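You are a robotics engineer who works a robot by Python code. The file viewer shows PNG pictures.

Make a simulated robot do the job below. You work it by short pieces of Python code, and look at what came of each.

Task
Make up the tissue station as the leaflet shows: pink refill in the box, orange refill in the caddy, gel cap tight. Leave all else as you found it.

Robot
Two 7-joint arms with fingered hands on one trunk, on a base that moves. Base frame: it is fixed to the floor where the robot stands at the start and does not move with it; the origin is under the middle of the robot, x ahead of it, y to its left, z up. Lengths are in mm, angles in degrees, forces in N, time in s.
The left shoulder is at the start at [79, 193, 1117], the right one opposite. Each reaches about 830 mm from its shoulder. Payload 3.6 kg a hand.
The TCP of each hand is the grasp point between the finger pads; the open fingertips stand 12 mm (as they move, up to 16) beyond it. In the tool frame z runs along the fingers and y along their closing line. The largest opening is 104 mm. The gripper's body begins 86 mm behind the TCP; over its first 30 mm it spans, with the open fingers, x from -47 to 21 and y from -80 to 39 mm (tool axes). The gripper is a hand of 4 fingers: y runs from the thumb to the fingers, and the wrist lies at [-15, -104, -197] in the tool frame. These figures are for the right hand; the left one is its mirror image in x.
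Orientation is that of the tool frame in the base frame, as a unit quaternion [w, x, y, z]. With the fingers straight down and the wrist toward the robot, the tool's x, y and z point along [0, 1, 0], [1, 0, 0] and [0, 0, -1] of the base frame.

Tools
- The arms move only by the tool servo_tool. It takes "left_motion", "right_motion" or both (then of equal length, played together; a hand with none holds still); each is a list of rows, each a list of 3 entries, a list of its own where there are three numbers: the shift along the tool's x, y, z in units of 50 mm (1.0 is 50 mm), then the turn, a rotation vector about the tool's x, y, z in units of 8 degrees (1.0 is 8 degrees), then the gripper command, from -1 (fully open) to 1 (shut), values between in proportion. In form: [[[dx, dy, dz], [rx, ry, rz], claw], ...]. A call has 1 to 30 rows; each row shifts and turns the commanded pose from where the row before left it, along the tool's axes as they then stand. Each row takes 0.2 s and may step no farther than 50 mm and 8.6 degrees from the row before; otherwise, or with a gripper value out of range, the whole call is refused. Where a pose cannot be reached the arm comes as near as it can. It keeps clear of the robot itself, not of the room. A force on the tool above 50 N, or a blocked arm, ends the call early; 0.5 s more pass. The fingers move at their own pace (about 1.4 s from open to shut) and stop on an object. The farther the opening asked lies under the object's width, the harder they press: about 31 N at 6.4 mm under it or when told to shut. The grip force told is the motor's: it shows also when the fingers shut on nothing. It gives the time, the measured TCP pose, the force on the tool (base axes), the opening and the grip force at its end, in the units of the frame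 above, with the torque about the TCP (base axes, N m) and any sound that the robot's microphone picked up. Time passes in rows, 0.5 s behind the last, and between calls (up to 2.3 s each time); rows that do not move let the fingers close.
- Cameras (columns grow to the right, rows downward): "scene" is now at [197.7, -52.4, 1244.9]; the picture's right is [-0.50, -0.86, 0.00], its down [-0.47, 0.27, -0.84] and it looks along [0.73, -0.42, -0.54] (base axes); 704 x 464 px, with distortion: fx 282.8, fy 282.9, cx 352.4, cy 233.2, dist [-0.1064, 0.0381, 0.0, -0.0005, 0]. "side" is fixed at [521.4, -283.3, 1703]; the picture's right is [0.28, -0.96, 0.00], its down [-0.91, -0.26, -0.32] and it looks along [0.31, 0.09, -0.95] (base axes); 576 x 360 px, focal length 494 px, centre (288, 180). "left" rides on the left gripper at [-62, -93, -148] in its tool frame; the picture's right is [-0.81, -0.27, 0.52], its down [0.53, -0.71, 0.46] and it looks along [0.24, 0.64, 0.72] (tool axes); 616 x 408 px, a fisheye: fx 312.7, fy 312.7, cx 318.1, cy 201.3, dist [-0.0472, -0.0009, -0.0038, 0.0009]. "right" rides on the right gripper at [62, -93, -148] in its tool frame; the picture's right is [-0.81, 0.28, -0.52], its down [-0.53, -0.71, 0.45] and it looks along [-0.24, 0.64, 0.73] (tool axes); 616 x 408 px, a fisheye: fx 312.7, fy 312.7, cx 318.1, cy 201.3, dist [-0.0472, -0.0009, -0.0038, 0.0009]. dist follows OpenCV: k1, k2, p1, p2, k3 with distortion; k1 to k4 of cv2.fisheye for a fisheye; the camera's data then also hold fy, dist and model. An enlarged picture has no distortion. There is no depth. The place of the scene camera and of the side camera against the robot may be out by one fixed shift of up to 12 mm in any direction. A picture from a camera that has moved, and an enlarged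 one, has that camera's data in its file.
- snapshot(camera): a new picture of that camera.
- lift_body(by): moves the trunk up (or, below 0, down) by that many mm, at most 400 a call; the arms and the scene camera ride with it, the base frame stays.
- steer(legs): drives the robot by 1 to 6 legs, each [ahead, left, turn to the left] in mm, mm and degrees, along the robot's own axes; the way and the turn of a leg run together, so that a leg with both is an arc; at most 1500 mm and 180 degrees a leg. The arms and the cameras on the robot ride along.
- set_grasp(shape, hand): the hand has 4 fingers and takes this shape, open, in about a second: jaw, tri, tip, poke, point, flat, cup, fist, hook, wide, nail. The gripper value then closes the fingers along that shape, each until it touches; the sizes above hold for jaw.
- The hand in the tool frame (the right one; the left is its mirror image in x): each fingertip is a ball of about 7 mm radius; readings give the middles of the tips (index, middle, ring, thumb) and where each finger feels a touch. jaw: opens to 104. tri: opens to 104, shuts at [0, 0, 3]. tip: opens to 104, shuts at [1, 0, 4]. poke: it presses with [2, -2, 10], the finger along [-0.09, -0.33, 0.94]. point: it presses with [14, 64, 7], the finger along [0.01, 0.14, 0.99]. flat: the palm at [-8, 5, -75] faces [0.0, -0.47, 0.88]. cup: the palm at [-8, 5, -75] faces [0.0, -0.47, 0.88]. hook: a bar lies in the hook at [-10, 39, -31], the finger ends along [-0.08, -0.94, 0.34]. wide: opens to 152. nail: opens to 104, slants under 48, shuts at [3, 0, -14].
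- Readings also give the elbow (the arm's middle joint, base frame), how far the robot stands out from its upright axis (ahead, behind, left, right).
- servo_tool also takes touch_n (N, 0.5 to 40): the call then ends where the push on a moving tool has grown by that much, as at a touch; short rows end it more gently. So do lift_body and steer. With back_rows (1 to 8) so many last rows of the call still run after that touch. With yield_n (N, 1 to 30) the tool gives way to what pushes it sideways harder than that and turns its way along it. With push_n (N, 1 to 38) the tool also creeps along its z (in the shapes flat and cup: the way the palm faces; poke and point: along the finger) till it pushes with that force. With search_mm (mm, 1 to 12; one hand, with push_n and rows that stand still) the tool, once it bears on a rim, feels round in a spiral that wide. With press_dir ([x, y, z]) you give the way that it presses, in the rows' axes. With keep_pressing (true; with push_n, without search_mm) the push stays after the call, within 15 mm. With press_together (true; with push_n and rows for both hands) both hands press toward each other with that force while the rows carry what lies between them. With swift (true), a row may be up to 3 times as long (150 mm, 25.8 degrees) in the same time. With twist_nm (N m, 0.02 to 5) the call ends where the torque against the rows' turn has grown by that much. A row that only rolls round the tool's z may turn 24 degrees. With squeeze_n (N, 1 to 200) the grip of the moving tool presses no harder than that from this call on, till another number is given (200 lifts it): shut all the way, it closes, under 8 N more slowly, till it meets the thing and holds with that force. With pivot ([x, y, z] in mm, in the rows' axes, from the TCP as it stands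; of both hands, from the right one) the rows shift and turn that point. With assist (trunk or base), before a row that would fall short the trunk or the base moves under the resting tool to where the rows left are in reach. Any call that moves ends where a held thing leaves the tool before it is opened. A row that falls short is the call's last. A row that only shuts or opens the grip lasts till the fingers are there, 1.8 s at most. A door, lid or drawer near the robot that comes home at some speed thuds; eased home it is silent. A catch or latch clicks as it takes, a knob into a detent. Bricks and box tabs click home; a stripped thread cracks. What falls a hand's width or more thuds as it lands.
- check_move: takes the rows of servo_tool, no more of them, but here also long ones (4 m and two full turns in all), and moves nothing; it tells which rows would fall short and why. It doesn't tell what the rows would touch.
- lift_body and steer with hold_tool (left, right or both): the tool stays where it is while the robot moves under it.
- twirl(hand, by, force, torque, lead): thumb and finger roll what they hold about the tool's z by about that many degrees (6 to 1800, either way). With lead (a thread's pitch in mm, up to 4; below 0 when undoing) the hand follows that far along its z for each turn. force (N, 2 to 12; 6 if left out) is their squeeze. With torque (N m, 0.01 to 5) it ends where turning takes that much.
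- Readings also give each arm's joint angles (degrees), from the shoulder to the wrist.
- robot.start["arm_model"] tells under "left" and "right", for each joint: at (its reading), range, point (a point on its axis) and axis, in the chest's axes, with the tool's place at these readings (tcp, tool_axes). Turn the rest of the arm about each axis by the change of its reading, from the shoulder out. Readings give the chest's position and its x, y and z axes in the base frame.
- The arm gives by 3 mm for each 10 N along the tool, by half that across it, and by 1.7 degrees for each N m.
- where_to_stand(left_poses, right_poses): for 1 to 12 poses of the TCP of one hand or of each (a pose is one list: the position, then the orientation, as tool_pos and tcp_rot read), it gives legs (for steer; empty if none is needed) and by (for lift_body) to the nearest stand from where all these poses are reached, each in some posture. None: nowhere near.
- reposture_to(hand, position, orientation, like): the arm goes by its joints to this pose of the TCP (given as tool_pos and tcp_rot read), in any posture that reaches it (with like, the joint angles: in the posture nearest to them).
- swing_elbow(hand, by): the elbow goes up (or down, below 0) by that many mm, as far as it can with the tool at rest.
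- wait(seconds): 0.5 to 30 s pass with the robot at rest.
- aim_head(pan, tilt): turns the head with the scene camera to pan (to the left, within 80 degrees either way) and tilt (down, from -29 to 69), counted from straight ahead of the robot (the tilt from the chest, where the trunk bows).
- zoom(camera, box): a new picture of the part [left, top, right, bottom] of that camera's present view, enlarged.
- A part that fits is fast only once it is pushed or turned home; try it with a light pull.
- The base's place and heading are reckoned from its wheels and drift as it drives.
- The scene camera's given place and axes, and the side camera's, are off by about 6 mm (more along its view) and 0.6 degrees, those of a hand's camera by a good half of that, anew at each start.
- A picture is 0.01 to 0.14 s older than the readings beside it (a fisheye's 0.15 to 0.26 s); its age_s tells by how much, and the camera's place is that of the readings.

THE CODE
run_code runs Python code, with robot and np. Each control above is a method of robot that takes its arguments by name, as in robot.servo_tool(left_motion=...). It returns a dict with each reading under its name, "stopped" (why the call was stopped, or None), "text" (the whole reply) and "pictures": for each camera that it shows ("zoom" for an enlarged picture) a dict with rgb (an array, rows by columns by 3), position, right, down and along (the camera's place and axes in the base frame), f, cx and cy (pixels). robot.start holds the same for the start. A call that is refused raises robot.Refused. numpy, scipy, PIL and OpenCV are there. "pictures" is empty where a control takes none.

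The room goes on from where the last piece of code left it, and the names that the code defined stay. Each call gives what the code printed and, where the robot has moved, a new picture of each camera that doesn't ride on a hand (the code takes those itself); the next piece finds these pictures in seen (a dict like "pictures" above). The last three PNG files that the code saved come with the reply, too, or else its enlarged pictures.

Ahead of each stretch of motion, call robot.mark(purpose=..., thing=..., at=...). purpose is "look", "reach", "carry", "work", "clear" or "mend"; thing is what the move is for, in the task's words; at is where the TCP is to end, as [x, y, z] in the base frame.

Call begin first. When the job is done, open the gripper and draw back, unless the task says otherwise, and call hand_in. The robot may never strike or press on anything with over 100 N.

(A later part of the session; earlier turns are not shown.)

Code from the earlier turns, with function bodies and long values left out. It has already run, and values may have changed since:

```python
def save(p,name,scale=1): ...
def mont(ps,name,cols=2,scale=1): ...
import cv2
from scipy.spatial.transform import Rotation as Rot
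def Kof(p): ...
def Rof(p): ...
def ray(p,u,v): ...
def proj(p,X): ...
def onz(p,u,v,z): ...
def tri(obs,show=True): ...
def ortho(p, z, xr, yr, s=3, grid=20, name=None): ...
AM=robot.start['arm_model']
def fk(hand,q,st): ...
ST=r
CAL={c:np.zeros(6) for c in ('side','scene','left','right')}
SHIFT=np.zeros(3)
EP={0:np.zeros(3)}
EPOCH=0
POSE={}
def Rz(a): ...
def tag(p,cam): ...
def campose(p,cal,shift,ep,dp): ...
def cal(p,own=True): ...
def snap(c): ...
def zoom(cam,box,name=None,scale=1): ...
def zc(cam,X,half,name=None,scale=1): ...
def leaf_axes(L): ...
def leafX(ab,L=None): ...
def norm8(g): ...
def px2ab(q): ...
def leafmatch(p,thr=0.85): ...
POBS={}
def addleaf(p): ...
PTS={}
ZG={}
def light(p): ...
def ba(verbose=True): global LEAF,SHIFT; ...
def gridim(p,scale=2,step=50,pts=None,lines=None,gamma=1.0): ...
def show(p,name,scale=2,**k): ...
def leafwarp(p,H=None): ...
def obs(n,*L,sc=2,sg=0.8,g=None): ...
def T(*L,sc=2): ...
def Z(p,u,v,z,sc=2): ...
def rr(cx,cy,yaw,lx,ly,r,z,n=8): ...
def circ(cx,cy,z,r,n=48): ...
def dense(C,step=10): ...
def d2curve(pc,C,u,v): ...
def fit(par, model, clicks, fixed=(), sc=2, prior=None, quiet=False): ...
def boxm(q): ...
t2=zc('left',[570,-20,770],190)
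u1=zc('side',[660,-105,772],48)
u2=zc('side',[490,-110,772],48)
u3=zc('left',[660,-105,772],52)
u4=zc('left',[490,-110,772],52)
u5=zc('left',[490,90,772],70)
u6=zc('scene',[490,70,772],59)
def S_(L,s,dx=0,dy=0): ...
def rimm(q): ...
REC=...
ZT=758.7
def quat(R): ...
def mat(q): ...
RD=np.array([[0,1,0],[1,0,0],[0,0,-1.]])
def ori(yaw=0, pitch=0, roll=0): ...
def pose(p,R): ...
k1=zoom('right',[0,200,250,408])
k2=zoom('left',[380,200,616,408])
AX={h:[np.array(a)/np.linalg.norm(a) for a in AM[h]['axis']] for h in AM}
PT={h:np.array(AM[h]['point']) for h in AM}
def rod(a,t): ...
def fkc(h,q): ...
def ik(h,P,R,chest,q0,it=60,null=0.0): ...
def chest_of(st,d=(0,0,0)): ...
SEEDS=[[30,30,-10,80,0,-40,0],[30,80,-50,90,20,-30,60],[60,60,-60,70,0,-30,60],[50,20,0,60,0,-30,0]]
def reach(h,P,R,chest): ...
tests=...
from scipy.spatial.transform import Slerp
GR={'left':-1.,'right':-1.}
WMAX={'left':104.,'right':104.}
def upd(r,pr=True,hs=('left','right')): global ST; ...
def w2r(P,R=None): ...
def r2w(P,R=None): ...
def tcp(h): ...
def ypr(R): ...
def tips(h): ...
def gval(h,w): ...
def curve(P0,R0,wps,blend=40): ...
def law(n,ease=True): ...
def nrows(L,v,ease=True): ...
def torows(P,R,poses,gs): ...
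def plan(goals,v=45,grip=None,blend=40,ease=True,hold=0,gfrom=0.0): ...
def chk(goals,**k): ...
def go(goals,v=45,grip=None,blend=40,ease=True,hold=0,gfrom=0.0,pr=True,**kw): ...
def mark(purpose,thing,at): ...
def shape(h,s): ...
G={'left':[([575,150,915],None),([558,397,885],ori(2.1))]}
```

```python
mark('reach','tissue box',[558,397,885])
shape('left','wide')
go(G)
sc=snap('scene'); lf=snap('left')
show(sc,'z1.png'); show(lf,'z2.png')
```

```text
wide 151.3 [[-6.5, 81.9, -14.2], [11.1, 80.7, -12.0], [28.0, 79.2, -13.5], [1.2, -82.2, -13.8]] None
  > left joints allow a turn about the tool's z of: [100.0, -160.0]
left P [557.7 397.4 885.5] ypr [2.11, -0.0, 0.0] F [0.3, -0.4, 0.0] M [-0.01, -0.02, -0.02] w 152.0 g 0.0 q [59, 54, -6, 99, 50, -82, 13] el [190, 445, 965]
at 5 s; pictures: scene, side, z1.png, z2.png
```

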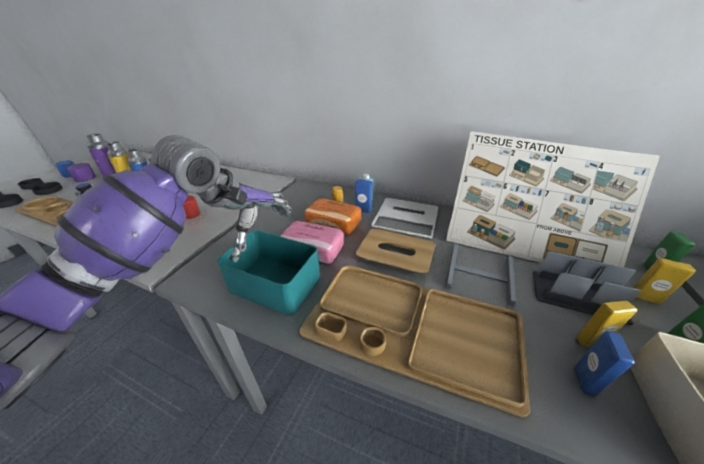

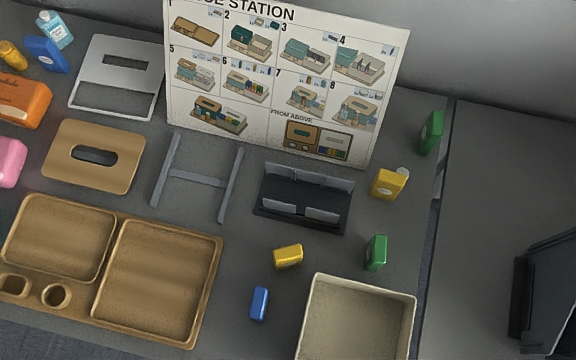

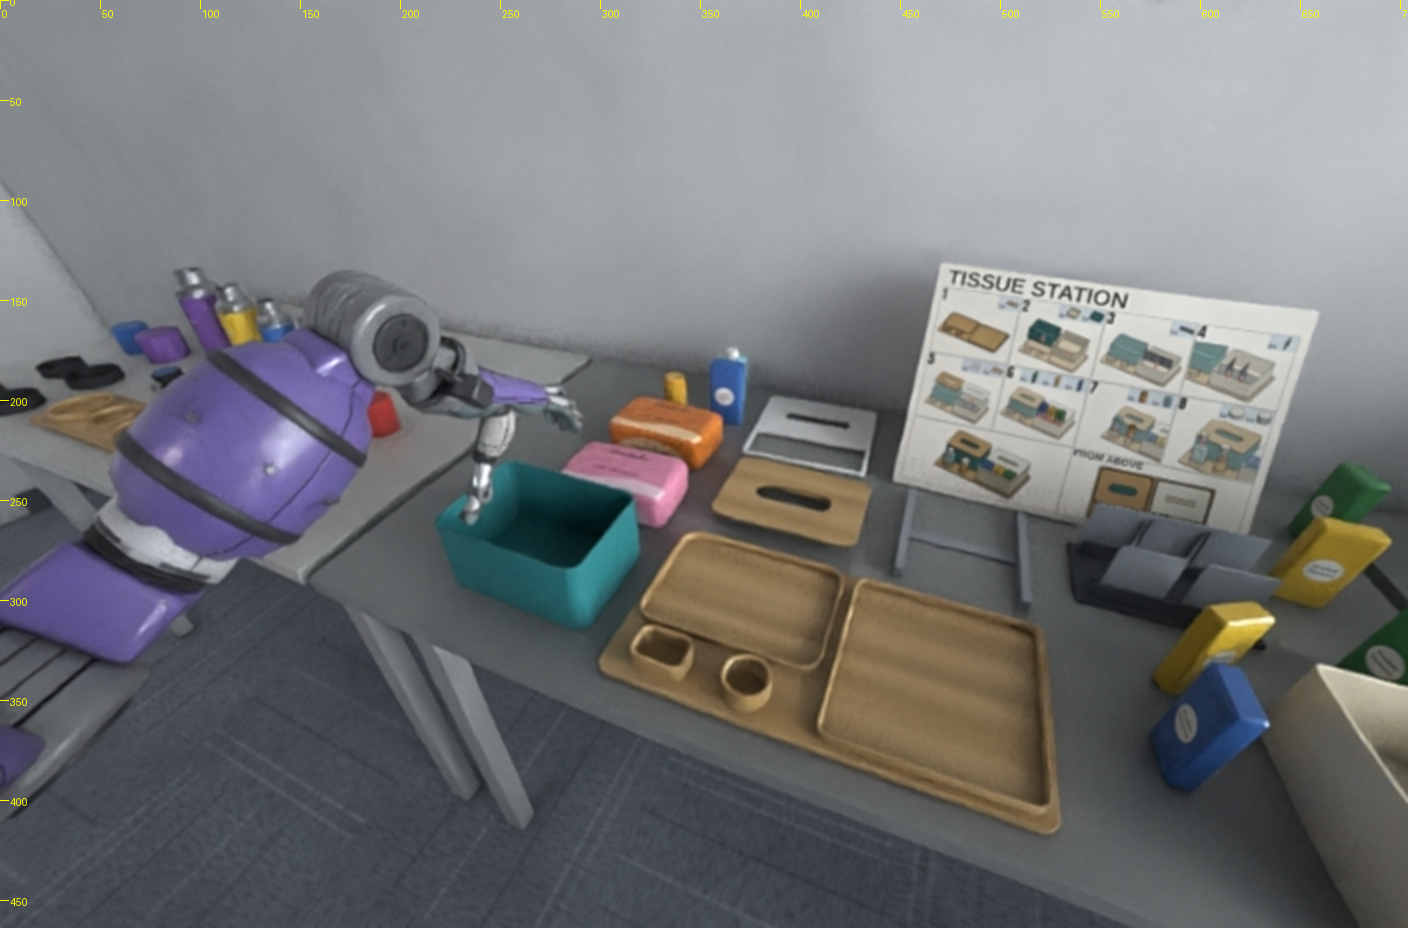

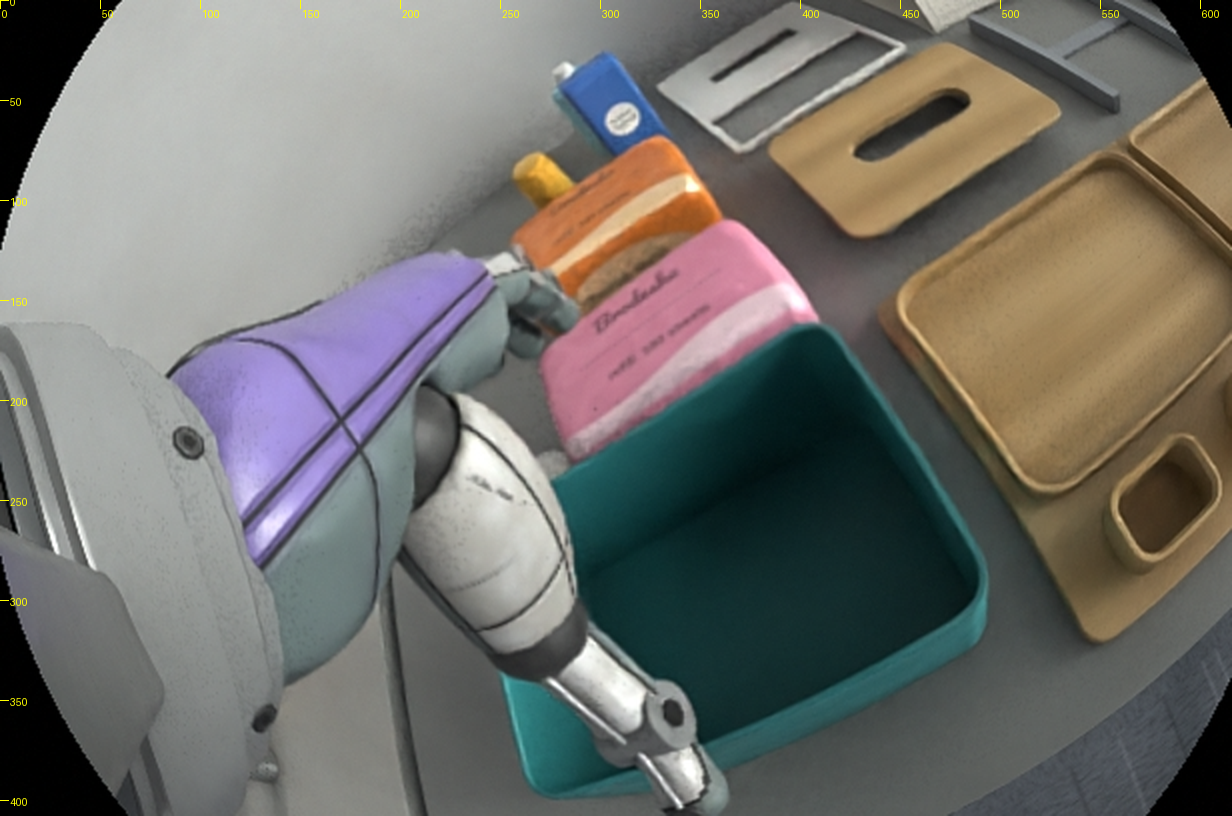

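```python
print(addleaf(zoom('left',[400,0,616,100])),addleaf(zoom('scene',[440,125,670,275])))
ba(False); print({c:np.round(v,2).tolist() for c,v in CAL.items()},SHIFT,[np.round(v,2).tolist() for v in POSE.values()])
v1=zc('side',[600,175,775],70); v2=zc('left',[600,175,775],90); v3=zc('side',[500,170,785],48); v4=zc('scene',[550,175,775],70)
mont([gridim(v1),gridim(v3)],'z1.png',cols=1); show(v2,'z2.png'); show(v4,'z3.png')
```

```text
42 63
{'side': [-0.3, -0.54, 0.12, 4.74, -2.91, 1.38], 'scene': [0.15, -0.26, -0.21, 2.54, 0.15, 17.58], 'left': [-0.3, -0.28, 0.25, -1.01, -0.53, 2.72], 'right': [-0.02, 0.15, 0.05, 0.21, 0.87, -3.64]} [-1.8 -2.  -6.8] [[0.04, 0.02, -0.04, 0.22, 0.22, 0.58], [-0.0, 0.0, 0.0, 0.0, 0.02, -0.03], [-0.05, 0.0, -0.0, 0.02, -0.13, -0.09], [0.06, -0.0, -0.0, -0.01, 0.14, 0.11], [-0.05, -0.03, 0.05, -0.25, -0.23, -0.52]]
at 5 s; pictures: z1.png, z2.png, z3.png
```

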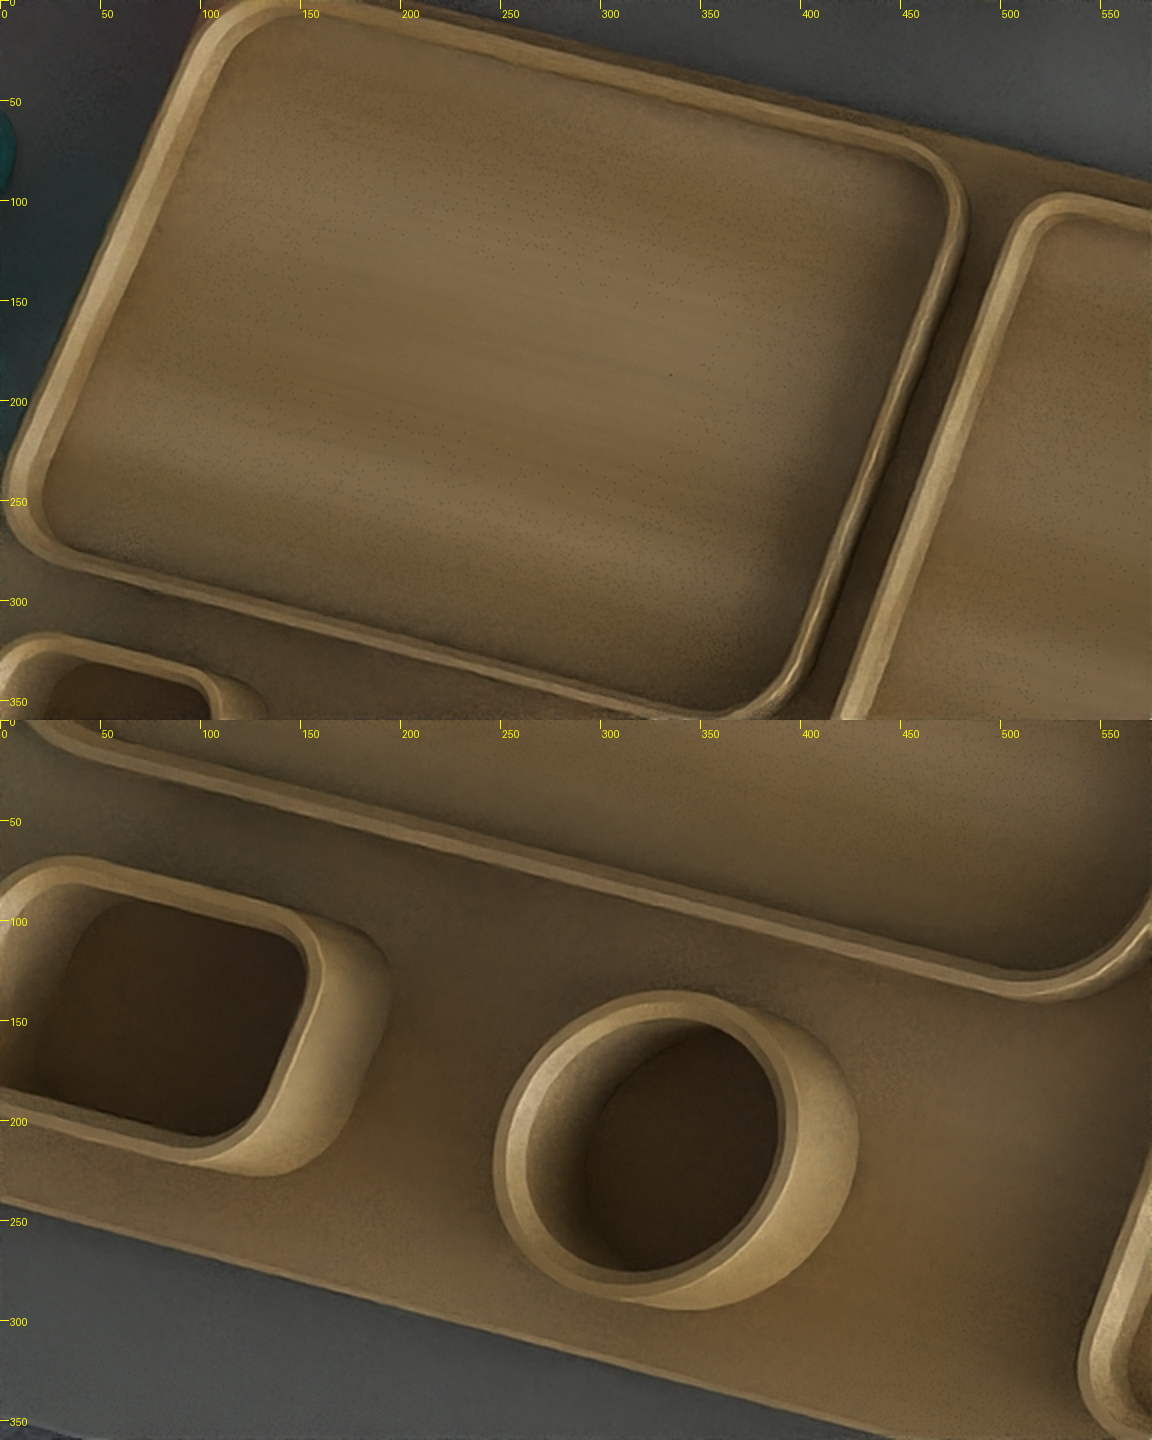

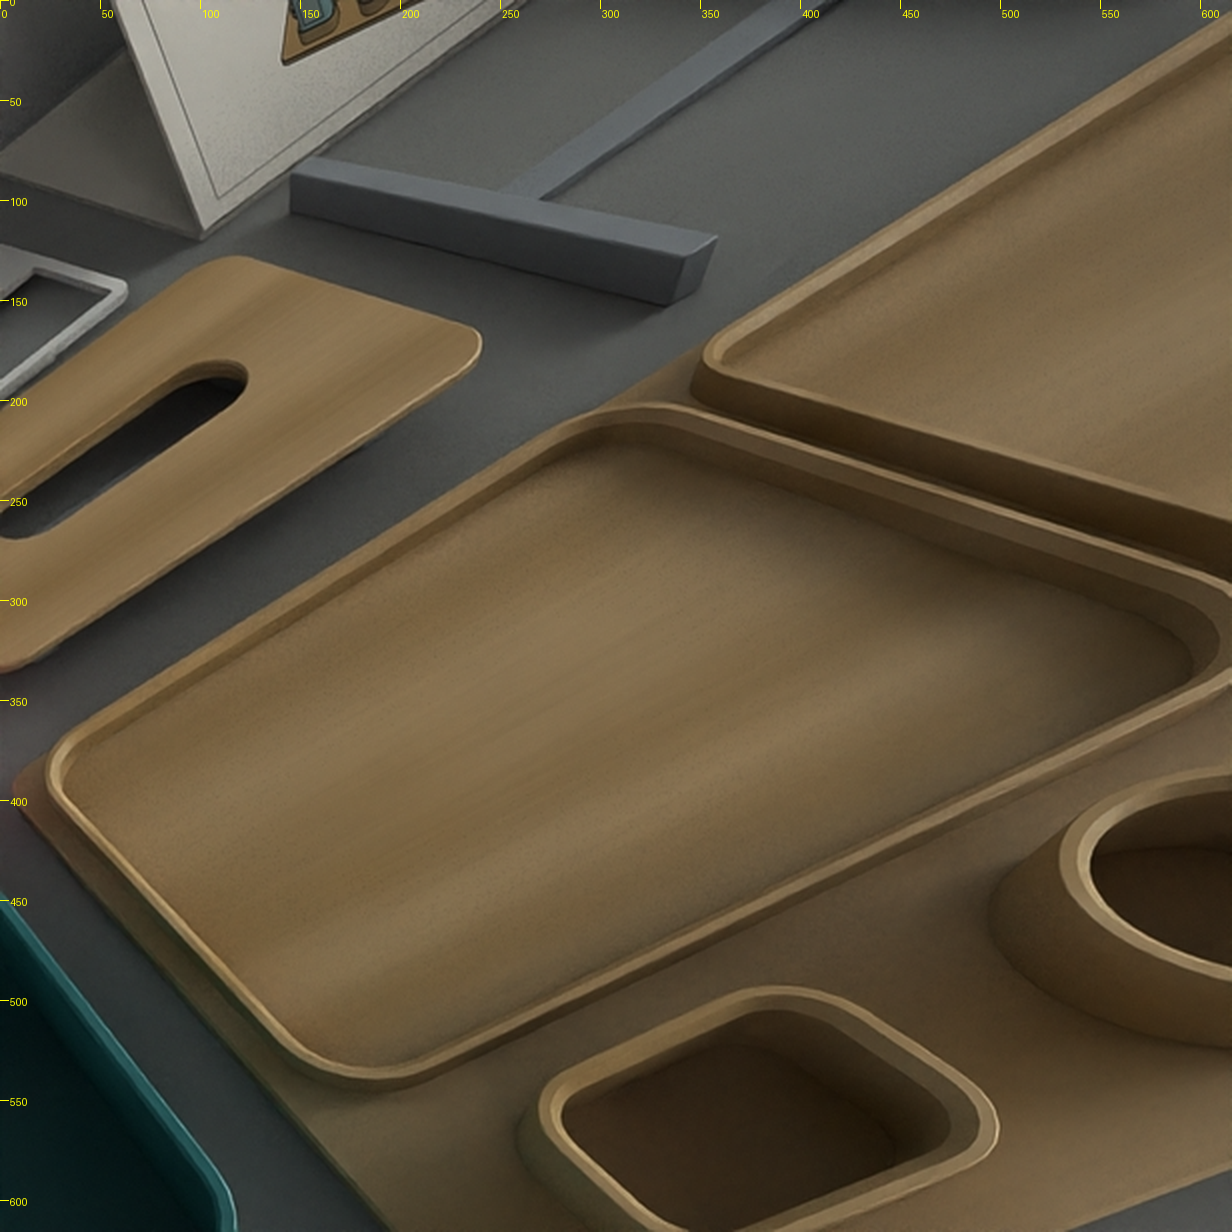

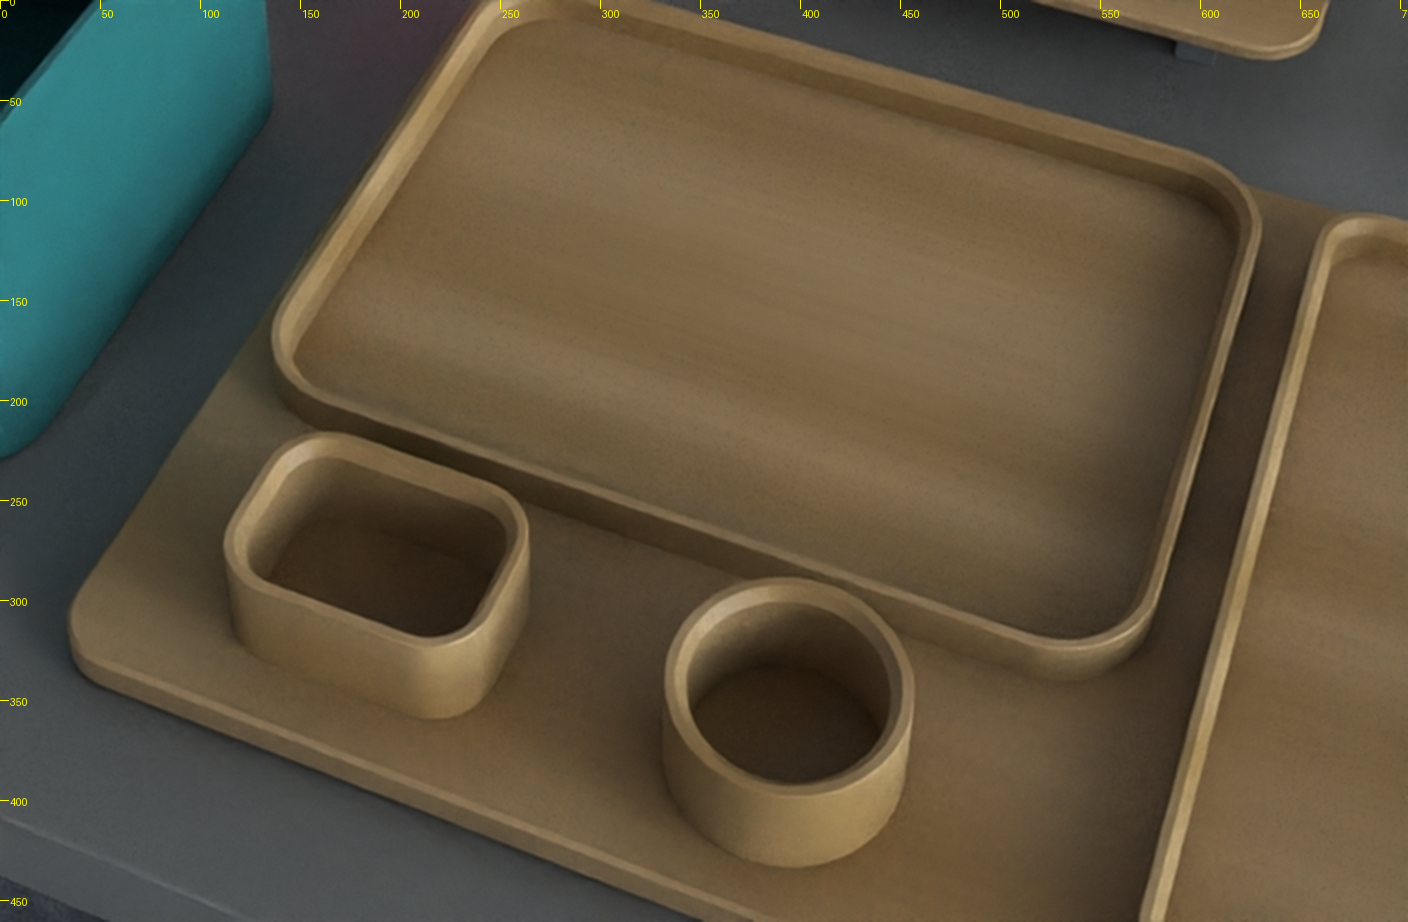

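```python
obs('Hl1',(v2,682,257),(zoom('side',[120,170,216,230]),0,0)) if False else None
RECL=fit(dict(x=600,y=175,a=1.8,lx=143,ly=194,r=22,zt=777),rimm,[
 (v1,'top',[(100,225),(50,345),(150,115),(600,67),(800,116),(200,604),(400,655),(600,705)]),
 (v3,'top',S_([(200,796),(500,871),(800,946),(1030,1000)],2,0,720)),
 (v2,'top',[(200,646),(400,525),(560,428),(640,403),(800,449),(1000,515),(1150,563),(46,770),(150,906),(280,1046),(600,1001),(900,861),(1150,729)]),
 (v4,'top',[(800,56),(1000,105),(1180,150),(1261,235),(400,424),(700,530),(950,617),(1070,648)])])
HG=fit(dict(x=497,y=228,a=1.8,lx=38,ly=56,r=12,zt=789),rimm,[
 (v3,'top',S_([(75,856),(180,879),(280,903),(324,975),(190,1161),(60,1126)],2,0,720)),
 (v2,'top',[(785,986),(680,1021),(600,1059),(539,1110),(900,1033),(999,1128),(900,1183)]),
 (v4,'top',[(335,432),(420,459),(490,485),(529,530),(224,550),(260,477),(330,612),(435,646)])])
def cm(q): return dict(top=circ(q['x'],q['y'],q['zt'],q['r']))
HP=fit(dict(x=500,y=130,r=21,zt=789),cm,[
 (v3,'top',S_([(675,990),(494,1165),(560,1036),(630,1298),(798,1120),(540,1263)],2,0,720)),
 (v2,'top',[(1060,860),(1130,799),(1220,774),(1130,942)]),
 (v4,'top',[(790,577),(665,680),(914,690),(795,795),(700,605),(880,606)])])
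REC=fit(REC,rimm,[
 (u1,'top',[(100,118),(300,164),(500,215),(600,241)]),
 (u2,'top',S_([(100,1121),(585,1246),(700,1090),(750,920),(790,760)],2,0,720)),
 (u3,'top',S_([(100,418),(200,355),(450,375),(600,538),(750,705),(325,293)],1.25)),
 (u4,'top',S_([(850,444),(1000,377),(950,122),(1050,228),(1099,305)],1.25,770)),
 (u5,'top',S_([(400,425),(450,590),(480,690)],1.25)),
 (u6,'top',S_([(1361,160),(1340,235),(1450,366)],1.25,880)),
 (v2,'top',[(900,216),(1100,93),(702,357),(900,425),(1150,494)]),(v1,'top',[(1070,192),(950,381),(880,583)])])
w1=zc('left',[558,390,835],150); w2=zc('scene',[558,400,800],72)
show(w1,'z1.png',gamma=.8); show(w2,'z2.png',gamma=.8)
```

```text
x=601.44(0.1) y=180.13(0.2) a=2.22(0.1) lx=140.19(0.2) ly=190.52(0.4) r=18.57(1.0) zt=774.25(0.3)
  res px [ 1.3  0.1  0.4  0.4  0.4 -0.8 -0.9 -1.5  1.   0.2 -0.7  1.3  2.7  0.6 -0.6  1.6 -0.4 -1.2 -1.1 -1.8 -0.4 -0.5  3.5  5.7  0.7 -5.  -1.8  0.7  5.3 -2.8 -1.2
 -0.4 -1.2]
x=497.31(0.1) y=220.43(0.1) a=2.80(0.5) lx=38.24(0.2) ly=55.16(0.4) r=11.32(0.5) zt=785.50(0.2)
  res px [-0.3  0.8  1.1 -0.   2.4  0.3 -0.2 -0.7 -0.6 -0.4  0.5 -0.3 -3.8  0.4  0.6 -0.7 -0.3  0.9 -0.3 -0.3  0.1]
x=500.12(0.1) y=136.55(0.1) r=22.57(0.1) zt=785.55(0.2)
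  res px [-0.1  0.2 -1.9  1.4 -0.2 -1.4  1.  -4.4 -2.3 -0.6  1.   0.5  0.6 -0.5  1.1  4.5]
x=580.26(0.1) y=-25.20(0.1) a=1.85(0.1) lx=196.49(0.2) ly=189.84(0.1) r=14.11(0.3) zt=773.23(0.2)
  res px [-1.4  0.7  0.3  0.3  0.   1.7  4.   3.5 -0.3  0.7 -0.4  1.5  0.6 -2.5 -0.4  1.6 -1.5 -2.1 -1.3 -0.4 -0.7 -0.2  0.4 -0.7  0.  -0.9  0.4 -0.3  1.1  0.1 -1.9
 -1.4  3.3  1.2]
at 5 s; pictures: z1.png, z2.png
```

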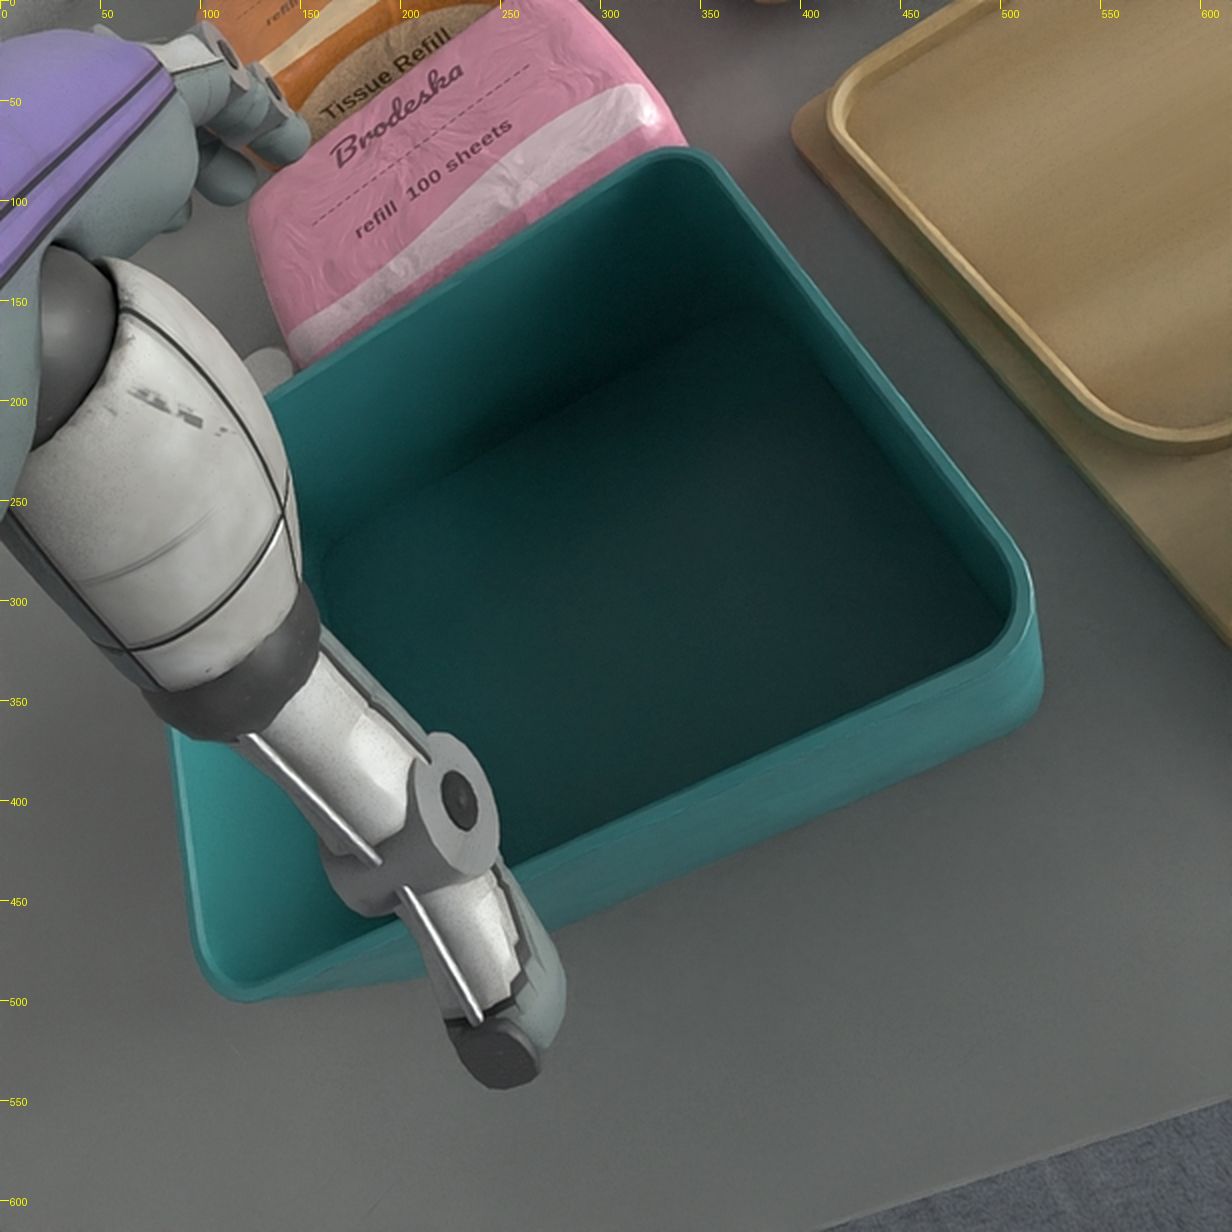

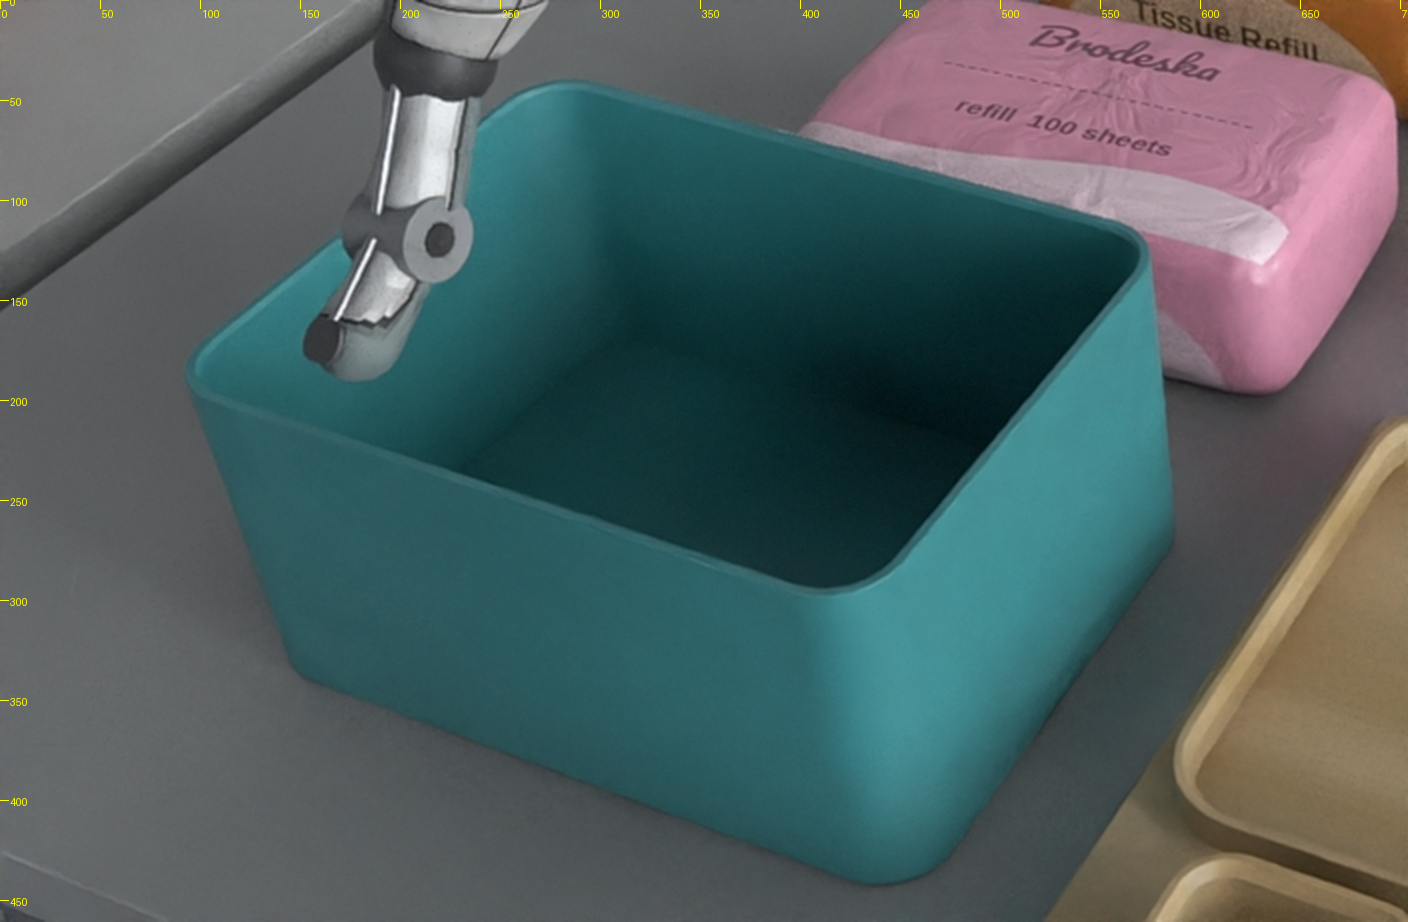

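```python
def patch(pc,X,half,res):
    g=np.arange(-half,half+1e-6,res); a,b=np.meshgrid(g,g); P=np.stack([X[0]-b,X[1]-a,np.full_like(a,X[2])],-1)
    if (((P-pc['position'])@pc['along'])<20).any(): return None
    uv=(proj(pc,P)-0.5).astype(np.float32); H,W=pc['rgb'].shape[:2]
    if uv.min()<1 or uv[...,0].max()>W-2 or uv[...,1].max()>H-2: return None
    im=cv2.remap(cv2.cvtColor(pc['rgb'],cv2.COLOR_RGB2GRAY).astype(np.float32),uv[...,0],uv[...,1],cv2.INTER_CUBIC)
    return cv2.GaussianBlur(im,(0,0),1.0)-cv2.GaussianBlur(im,(0,0),6)
def pmatch(name,X,pics,half,res,srch,thr=0.6,sg=0.5,g=None,add=True):
    X=np.array(X,float); pcs=[cal(p) for p in pics]; A=patch(pcs[0],X,half,res)
    if A is None: return []
    L=[(light(pics[0]),*proj(pcs[0],X),sg)]; info=[]
    for p,pc in zip(pics[1:],pcs[1:]):
        B=patch(pc,X,half+srch,res)
        if B is None: continue
        c=cv2.matchTemplate(B,A,cv2.TM_CCOEFF_NORMED); j,k=np.unravel_index(c.argmax(),c.shape); s=(c.shape[0]-1)/2
        if j in(0,c.shape[0]-1) or k in(0,c.shape[1]-1): continue
        c2=c.copy(); c2[max(0,j-4):j+5,max(0,k-4):k+5]=-1
        if c[j,k]<thr or c2.max()>0.85*c[j,k]: continue
        dx=k-s+0.5*(c[j,k-1]-c[j,k+1])/(c[j,k-1]-2*c[j,k]+c[j,k+1]); dy=j-s+0.5*(c[j-1,k]-c[j+1,k])/(c[j-1,k]-2*c[j,k]+c[j+1,k])
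        L.append((light(p),*proj(pc,X+[-dy*res,-dx*res,0]),sg)); info.append((p['cam'],round(float(c[j,k]),2),round(-dy*res,1),round(-dx*res,1)))
    if len(L)>1 and add:
        POBS[name]=L; PTS[name]=X.copy()
        if g: ZG[name]=g
    return info
f_sc=[zoom('scene',b) for b in ([100,330,304,464],[300,380,500,464],[0,230,200,380])]
f_l=[zc('left',[330,150,0],120),zc('left',[300,500,0],120)]; f_r=[zc('right',[450,0,0],110),zc('right',[300,-250,0],110)]
mont([gridim(p,1) for p in f_sc+f_l+f_r],'z1.png',cols=3,scale=.7)
n=0
for x in range(150,900,110):
    for y in range(-400,900,110):
        allp=f_sc+f_l+f_r+[t2,k1,k2]
        for i,p0 in enumerate(allp):
            if patch(cal(p0),np.array([x,y,0.]),50,2) is None: continue
            oth=[p for p in allp[i+1:] if p['key']!=p0['key']]
            inf=pmatch('fl%d_%d'%(x,y),[x,y,0],[p0]+oth,50,2,20,thr=0.45,add=False)
            if inf: print(x,y,p0['cam'],inf); break
```

```text
150 -290 right [('left', 0.93, np.float64(3.4), np.float64(6.6)), ('left', 0.93, np.float64(3.5), np.float64(6.6))]
150 -180 right [('left', 0.9, np.float64(3.9), np.float64(6.7)), ('left', 0.9, np.float64(3.7), np.float64(6.6))]
150 -70 right [('left', 0.83, np.float64(3.7), np.float64(6.4)), ('left', 0.8, np.float64(3.7), np.float64(6.5))]
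150 40 left [('right', 0.89, np.float64(-5.1), np.float64(-12.2)), ('right', 0.88, np.float64(-4.8), np.float64(-12.3)), ('left', 0.9, np.float64(-0.7), np.float64(-6.0)), ('right', 0.89, np.float64(-4.8), np.float64(-12.1)), ('left', 0.9, np.float64(-0.7), np.float64(-6.1))]
150 150 left [('right', 0.94, np.float64(-5.6), np.float64(-12.2)), ('right', 0.94, np.float64(-5.4), np.float64(-11.9)), ('left', 0.8, np.float64(-1.1), np.float64(-6.0)), ('right', 0.93, np.float64(-5.1), np.float64(-11.7)), ('left', 0.8, np.float64(-1.3), np.float64(-5.9))]
150 260 left [('left', 0.93, np.float64(-0.6), np.float64(-6.0)), ('left', 0.94, np.float64(-0.4), np.float64(-6.1))]
150 370 left [('left', 0.92, np.float64(-0.5), np.float64(-6.0)), ('left', 0.92, np.float64(-0.5), np.float64(-6.0))]
150 480 left [('left', 0.93, np.float64(-0.4), np.float64(-6.1)), ('left', 0.95, np.float64(-0.4), np.float64(-6.1))]
150 590 left [('left', 0.94, np.float64(-0.4), np.float64(-6.1)), ('left', 0.95, np.float64(-0.4), np.float64(-6.1))]
150 700 left [('left', 0.94, np.float64(-0.3), np.float64(-6.0))]
150 810 left [('left', 0.94, np.float64(-0.3), np.float64(-6.2))]
260 -400 right [('left', 0.93, np.float64(3.1), np.float64(6.3)), ('left', 0.93, np.float64(3.2), np.float64(6.2))]
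260 -290 right [('left', 0.94, np.float64(3.5), np.float64(6.3)), ('left', 0.93, np.float64(3.5), np.float64(6.4))]
260 -180 right [('left', 0.94, np.float64(3.7), np.float64(6.3)), ('left', 0.94, np.float64(3.7), np.float64(6.3))]
260 -70 left [('right', 0.94, np.float64(-4.5), np.float64(-12.2)), ('right', 0.95, np.float64(-4.2), np.float64(-11.9)), ('left', 0.95, np.float64(-0.6), np.float64(-6.0)), ('right', 0.95, np.float64(-4.2), np.float64(-11.8)), ('left', 0.95, np.float64(-0.6), np.float64(-6.0))]
260 40 left [('right', 0.91, np.float64(-4.8), np.float64(-12.1)), ('right', 0.93, np.float64(-4.5), np.float64(-11.8)), ('left', 0.87, np.float64(-0.7), np.float64(-6.0)), ('right', 0.93, np.float64(-4.4), np.float64(-11.7)), ('left', 0.88, np.float64(-0.6), np.float64(-6.0))]
260 150 left [('right', 0.91, np.float64(-5.1), np.float64(-12.1)), ('right', 0.92, np.float64(-4.8), np.float64(-11.8)), ('left', 0.87, np.float64(-0.7), np.float64(-6.2)), ('right', 0.93, np.float64(-4.7), np.float64(-11.6)), ('left', 0.89, np.float64(-0.7), np.float64(-6.1))]
260 260 left [('right', 0.93, np.float64(-5.3), np.float64(-12.0)), ('left', 0.8, np.float64(-0.7), np.float64(-6.1)), ('right', 0.91, np.float64(-4.9), np.float64(-11.3)), ('left', 0.81, np.float64(-0.7), np.float64(-6.1))]
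260 370 left [('left', 0.63, np.float64(-0.3), np.float64(-6.1)), ('left', 0.65, np.float64(-0.4), np.float64(-6.1))]
260 480 left [('left', 0.56, np.float64(-1.3), np.float64(-6.2)), ('left', 0.54, np.float64(-1.2), np.float64(-6.1))]
260 810 scene [('left', 0.65, np.float64(4.9), np.float64(1.5))]
590 150 scene [('right', 0.86, np.float64(-0.6), np.float64(-8.0))]
700 -70 scene [('right', 0.85, np.float64(-0.6), np.float64(-7.5))]
700 40 scene [('right', 0.87, np.float64(-0.7), np.float64(-7.2))]
at 5 s; pictures: z1.png
```

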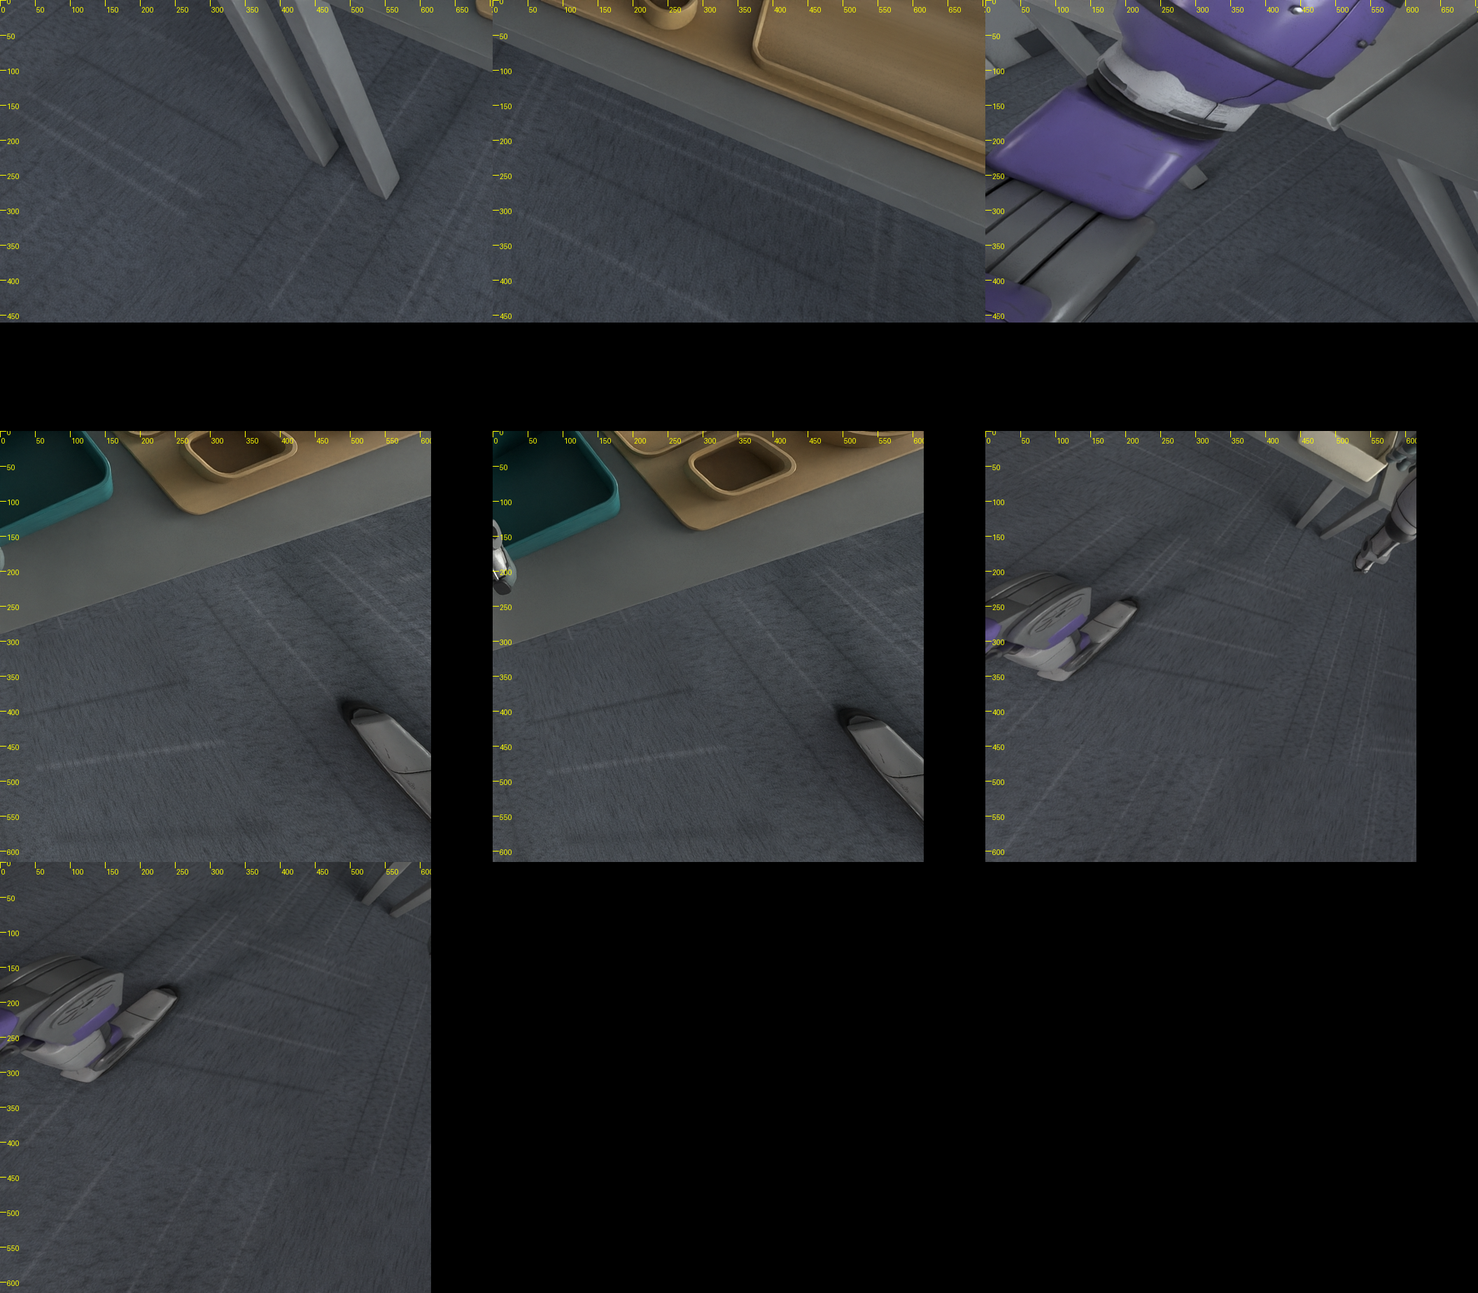

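```python
allp=f_sc+f_l+f_r+[t2,k1,k2]
def addfloor(allp,cells,tagn=''):
    cnt=0
    for x,y in cells:
        X=np.array([x,y,ZF]); best=None
        for i,p0 in enumerate(allp):
            if patch(cal(p0),X,50,2) is None: continue
            oth=[]; seen_={p0['key']}
            for p in allp:
                if p['key'] not in seen_ and pmatch('',X,[p0,p],50,2,16,thr=0.75,add=False): oth.append(p); seen_.add(p['key'])
            if oth and (best is None or len(oth)>len(best)-1): best=[p0]+oth
        if best: pmatch('fl%s%d_%d'%(tagn,x,y),X,best,50,2,16,thr=0.75,sg=0.3,g='floor'); cnt+=1
    return cnt
ZF=-15.
print(addfloor(allp,[(150,-290),(260,-400),(260,-70),(150,150),(260,260),(150,590),(150,810),(590,150),(700,-70),(700,40),(480,260),(480,150),(370,260),(600,300),(500,400)]))
x1=zc('side',[900,200,768],60); x2=zc('left',[900,200,768],55); x3=zc('scene',[900,200,768],59)
show(x1,'z1.png'); show(x2,'z2.png'); show(x3,'z3.png')
```

```text
10
at 5 s; pictures: z1.png, z2.png, z3.png
```

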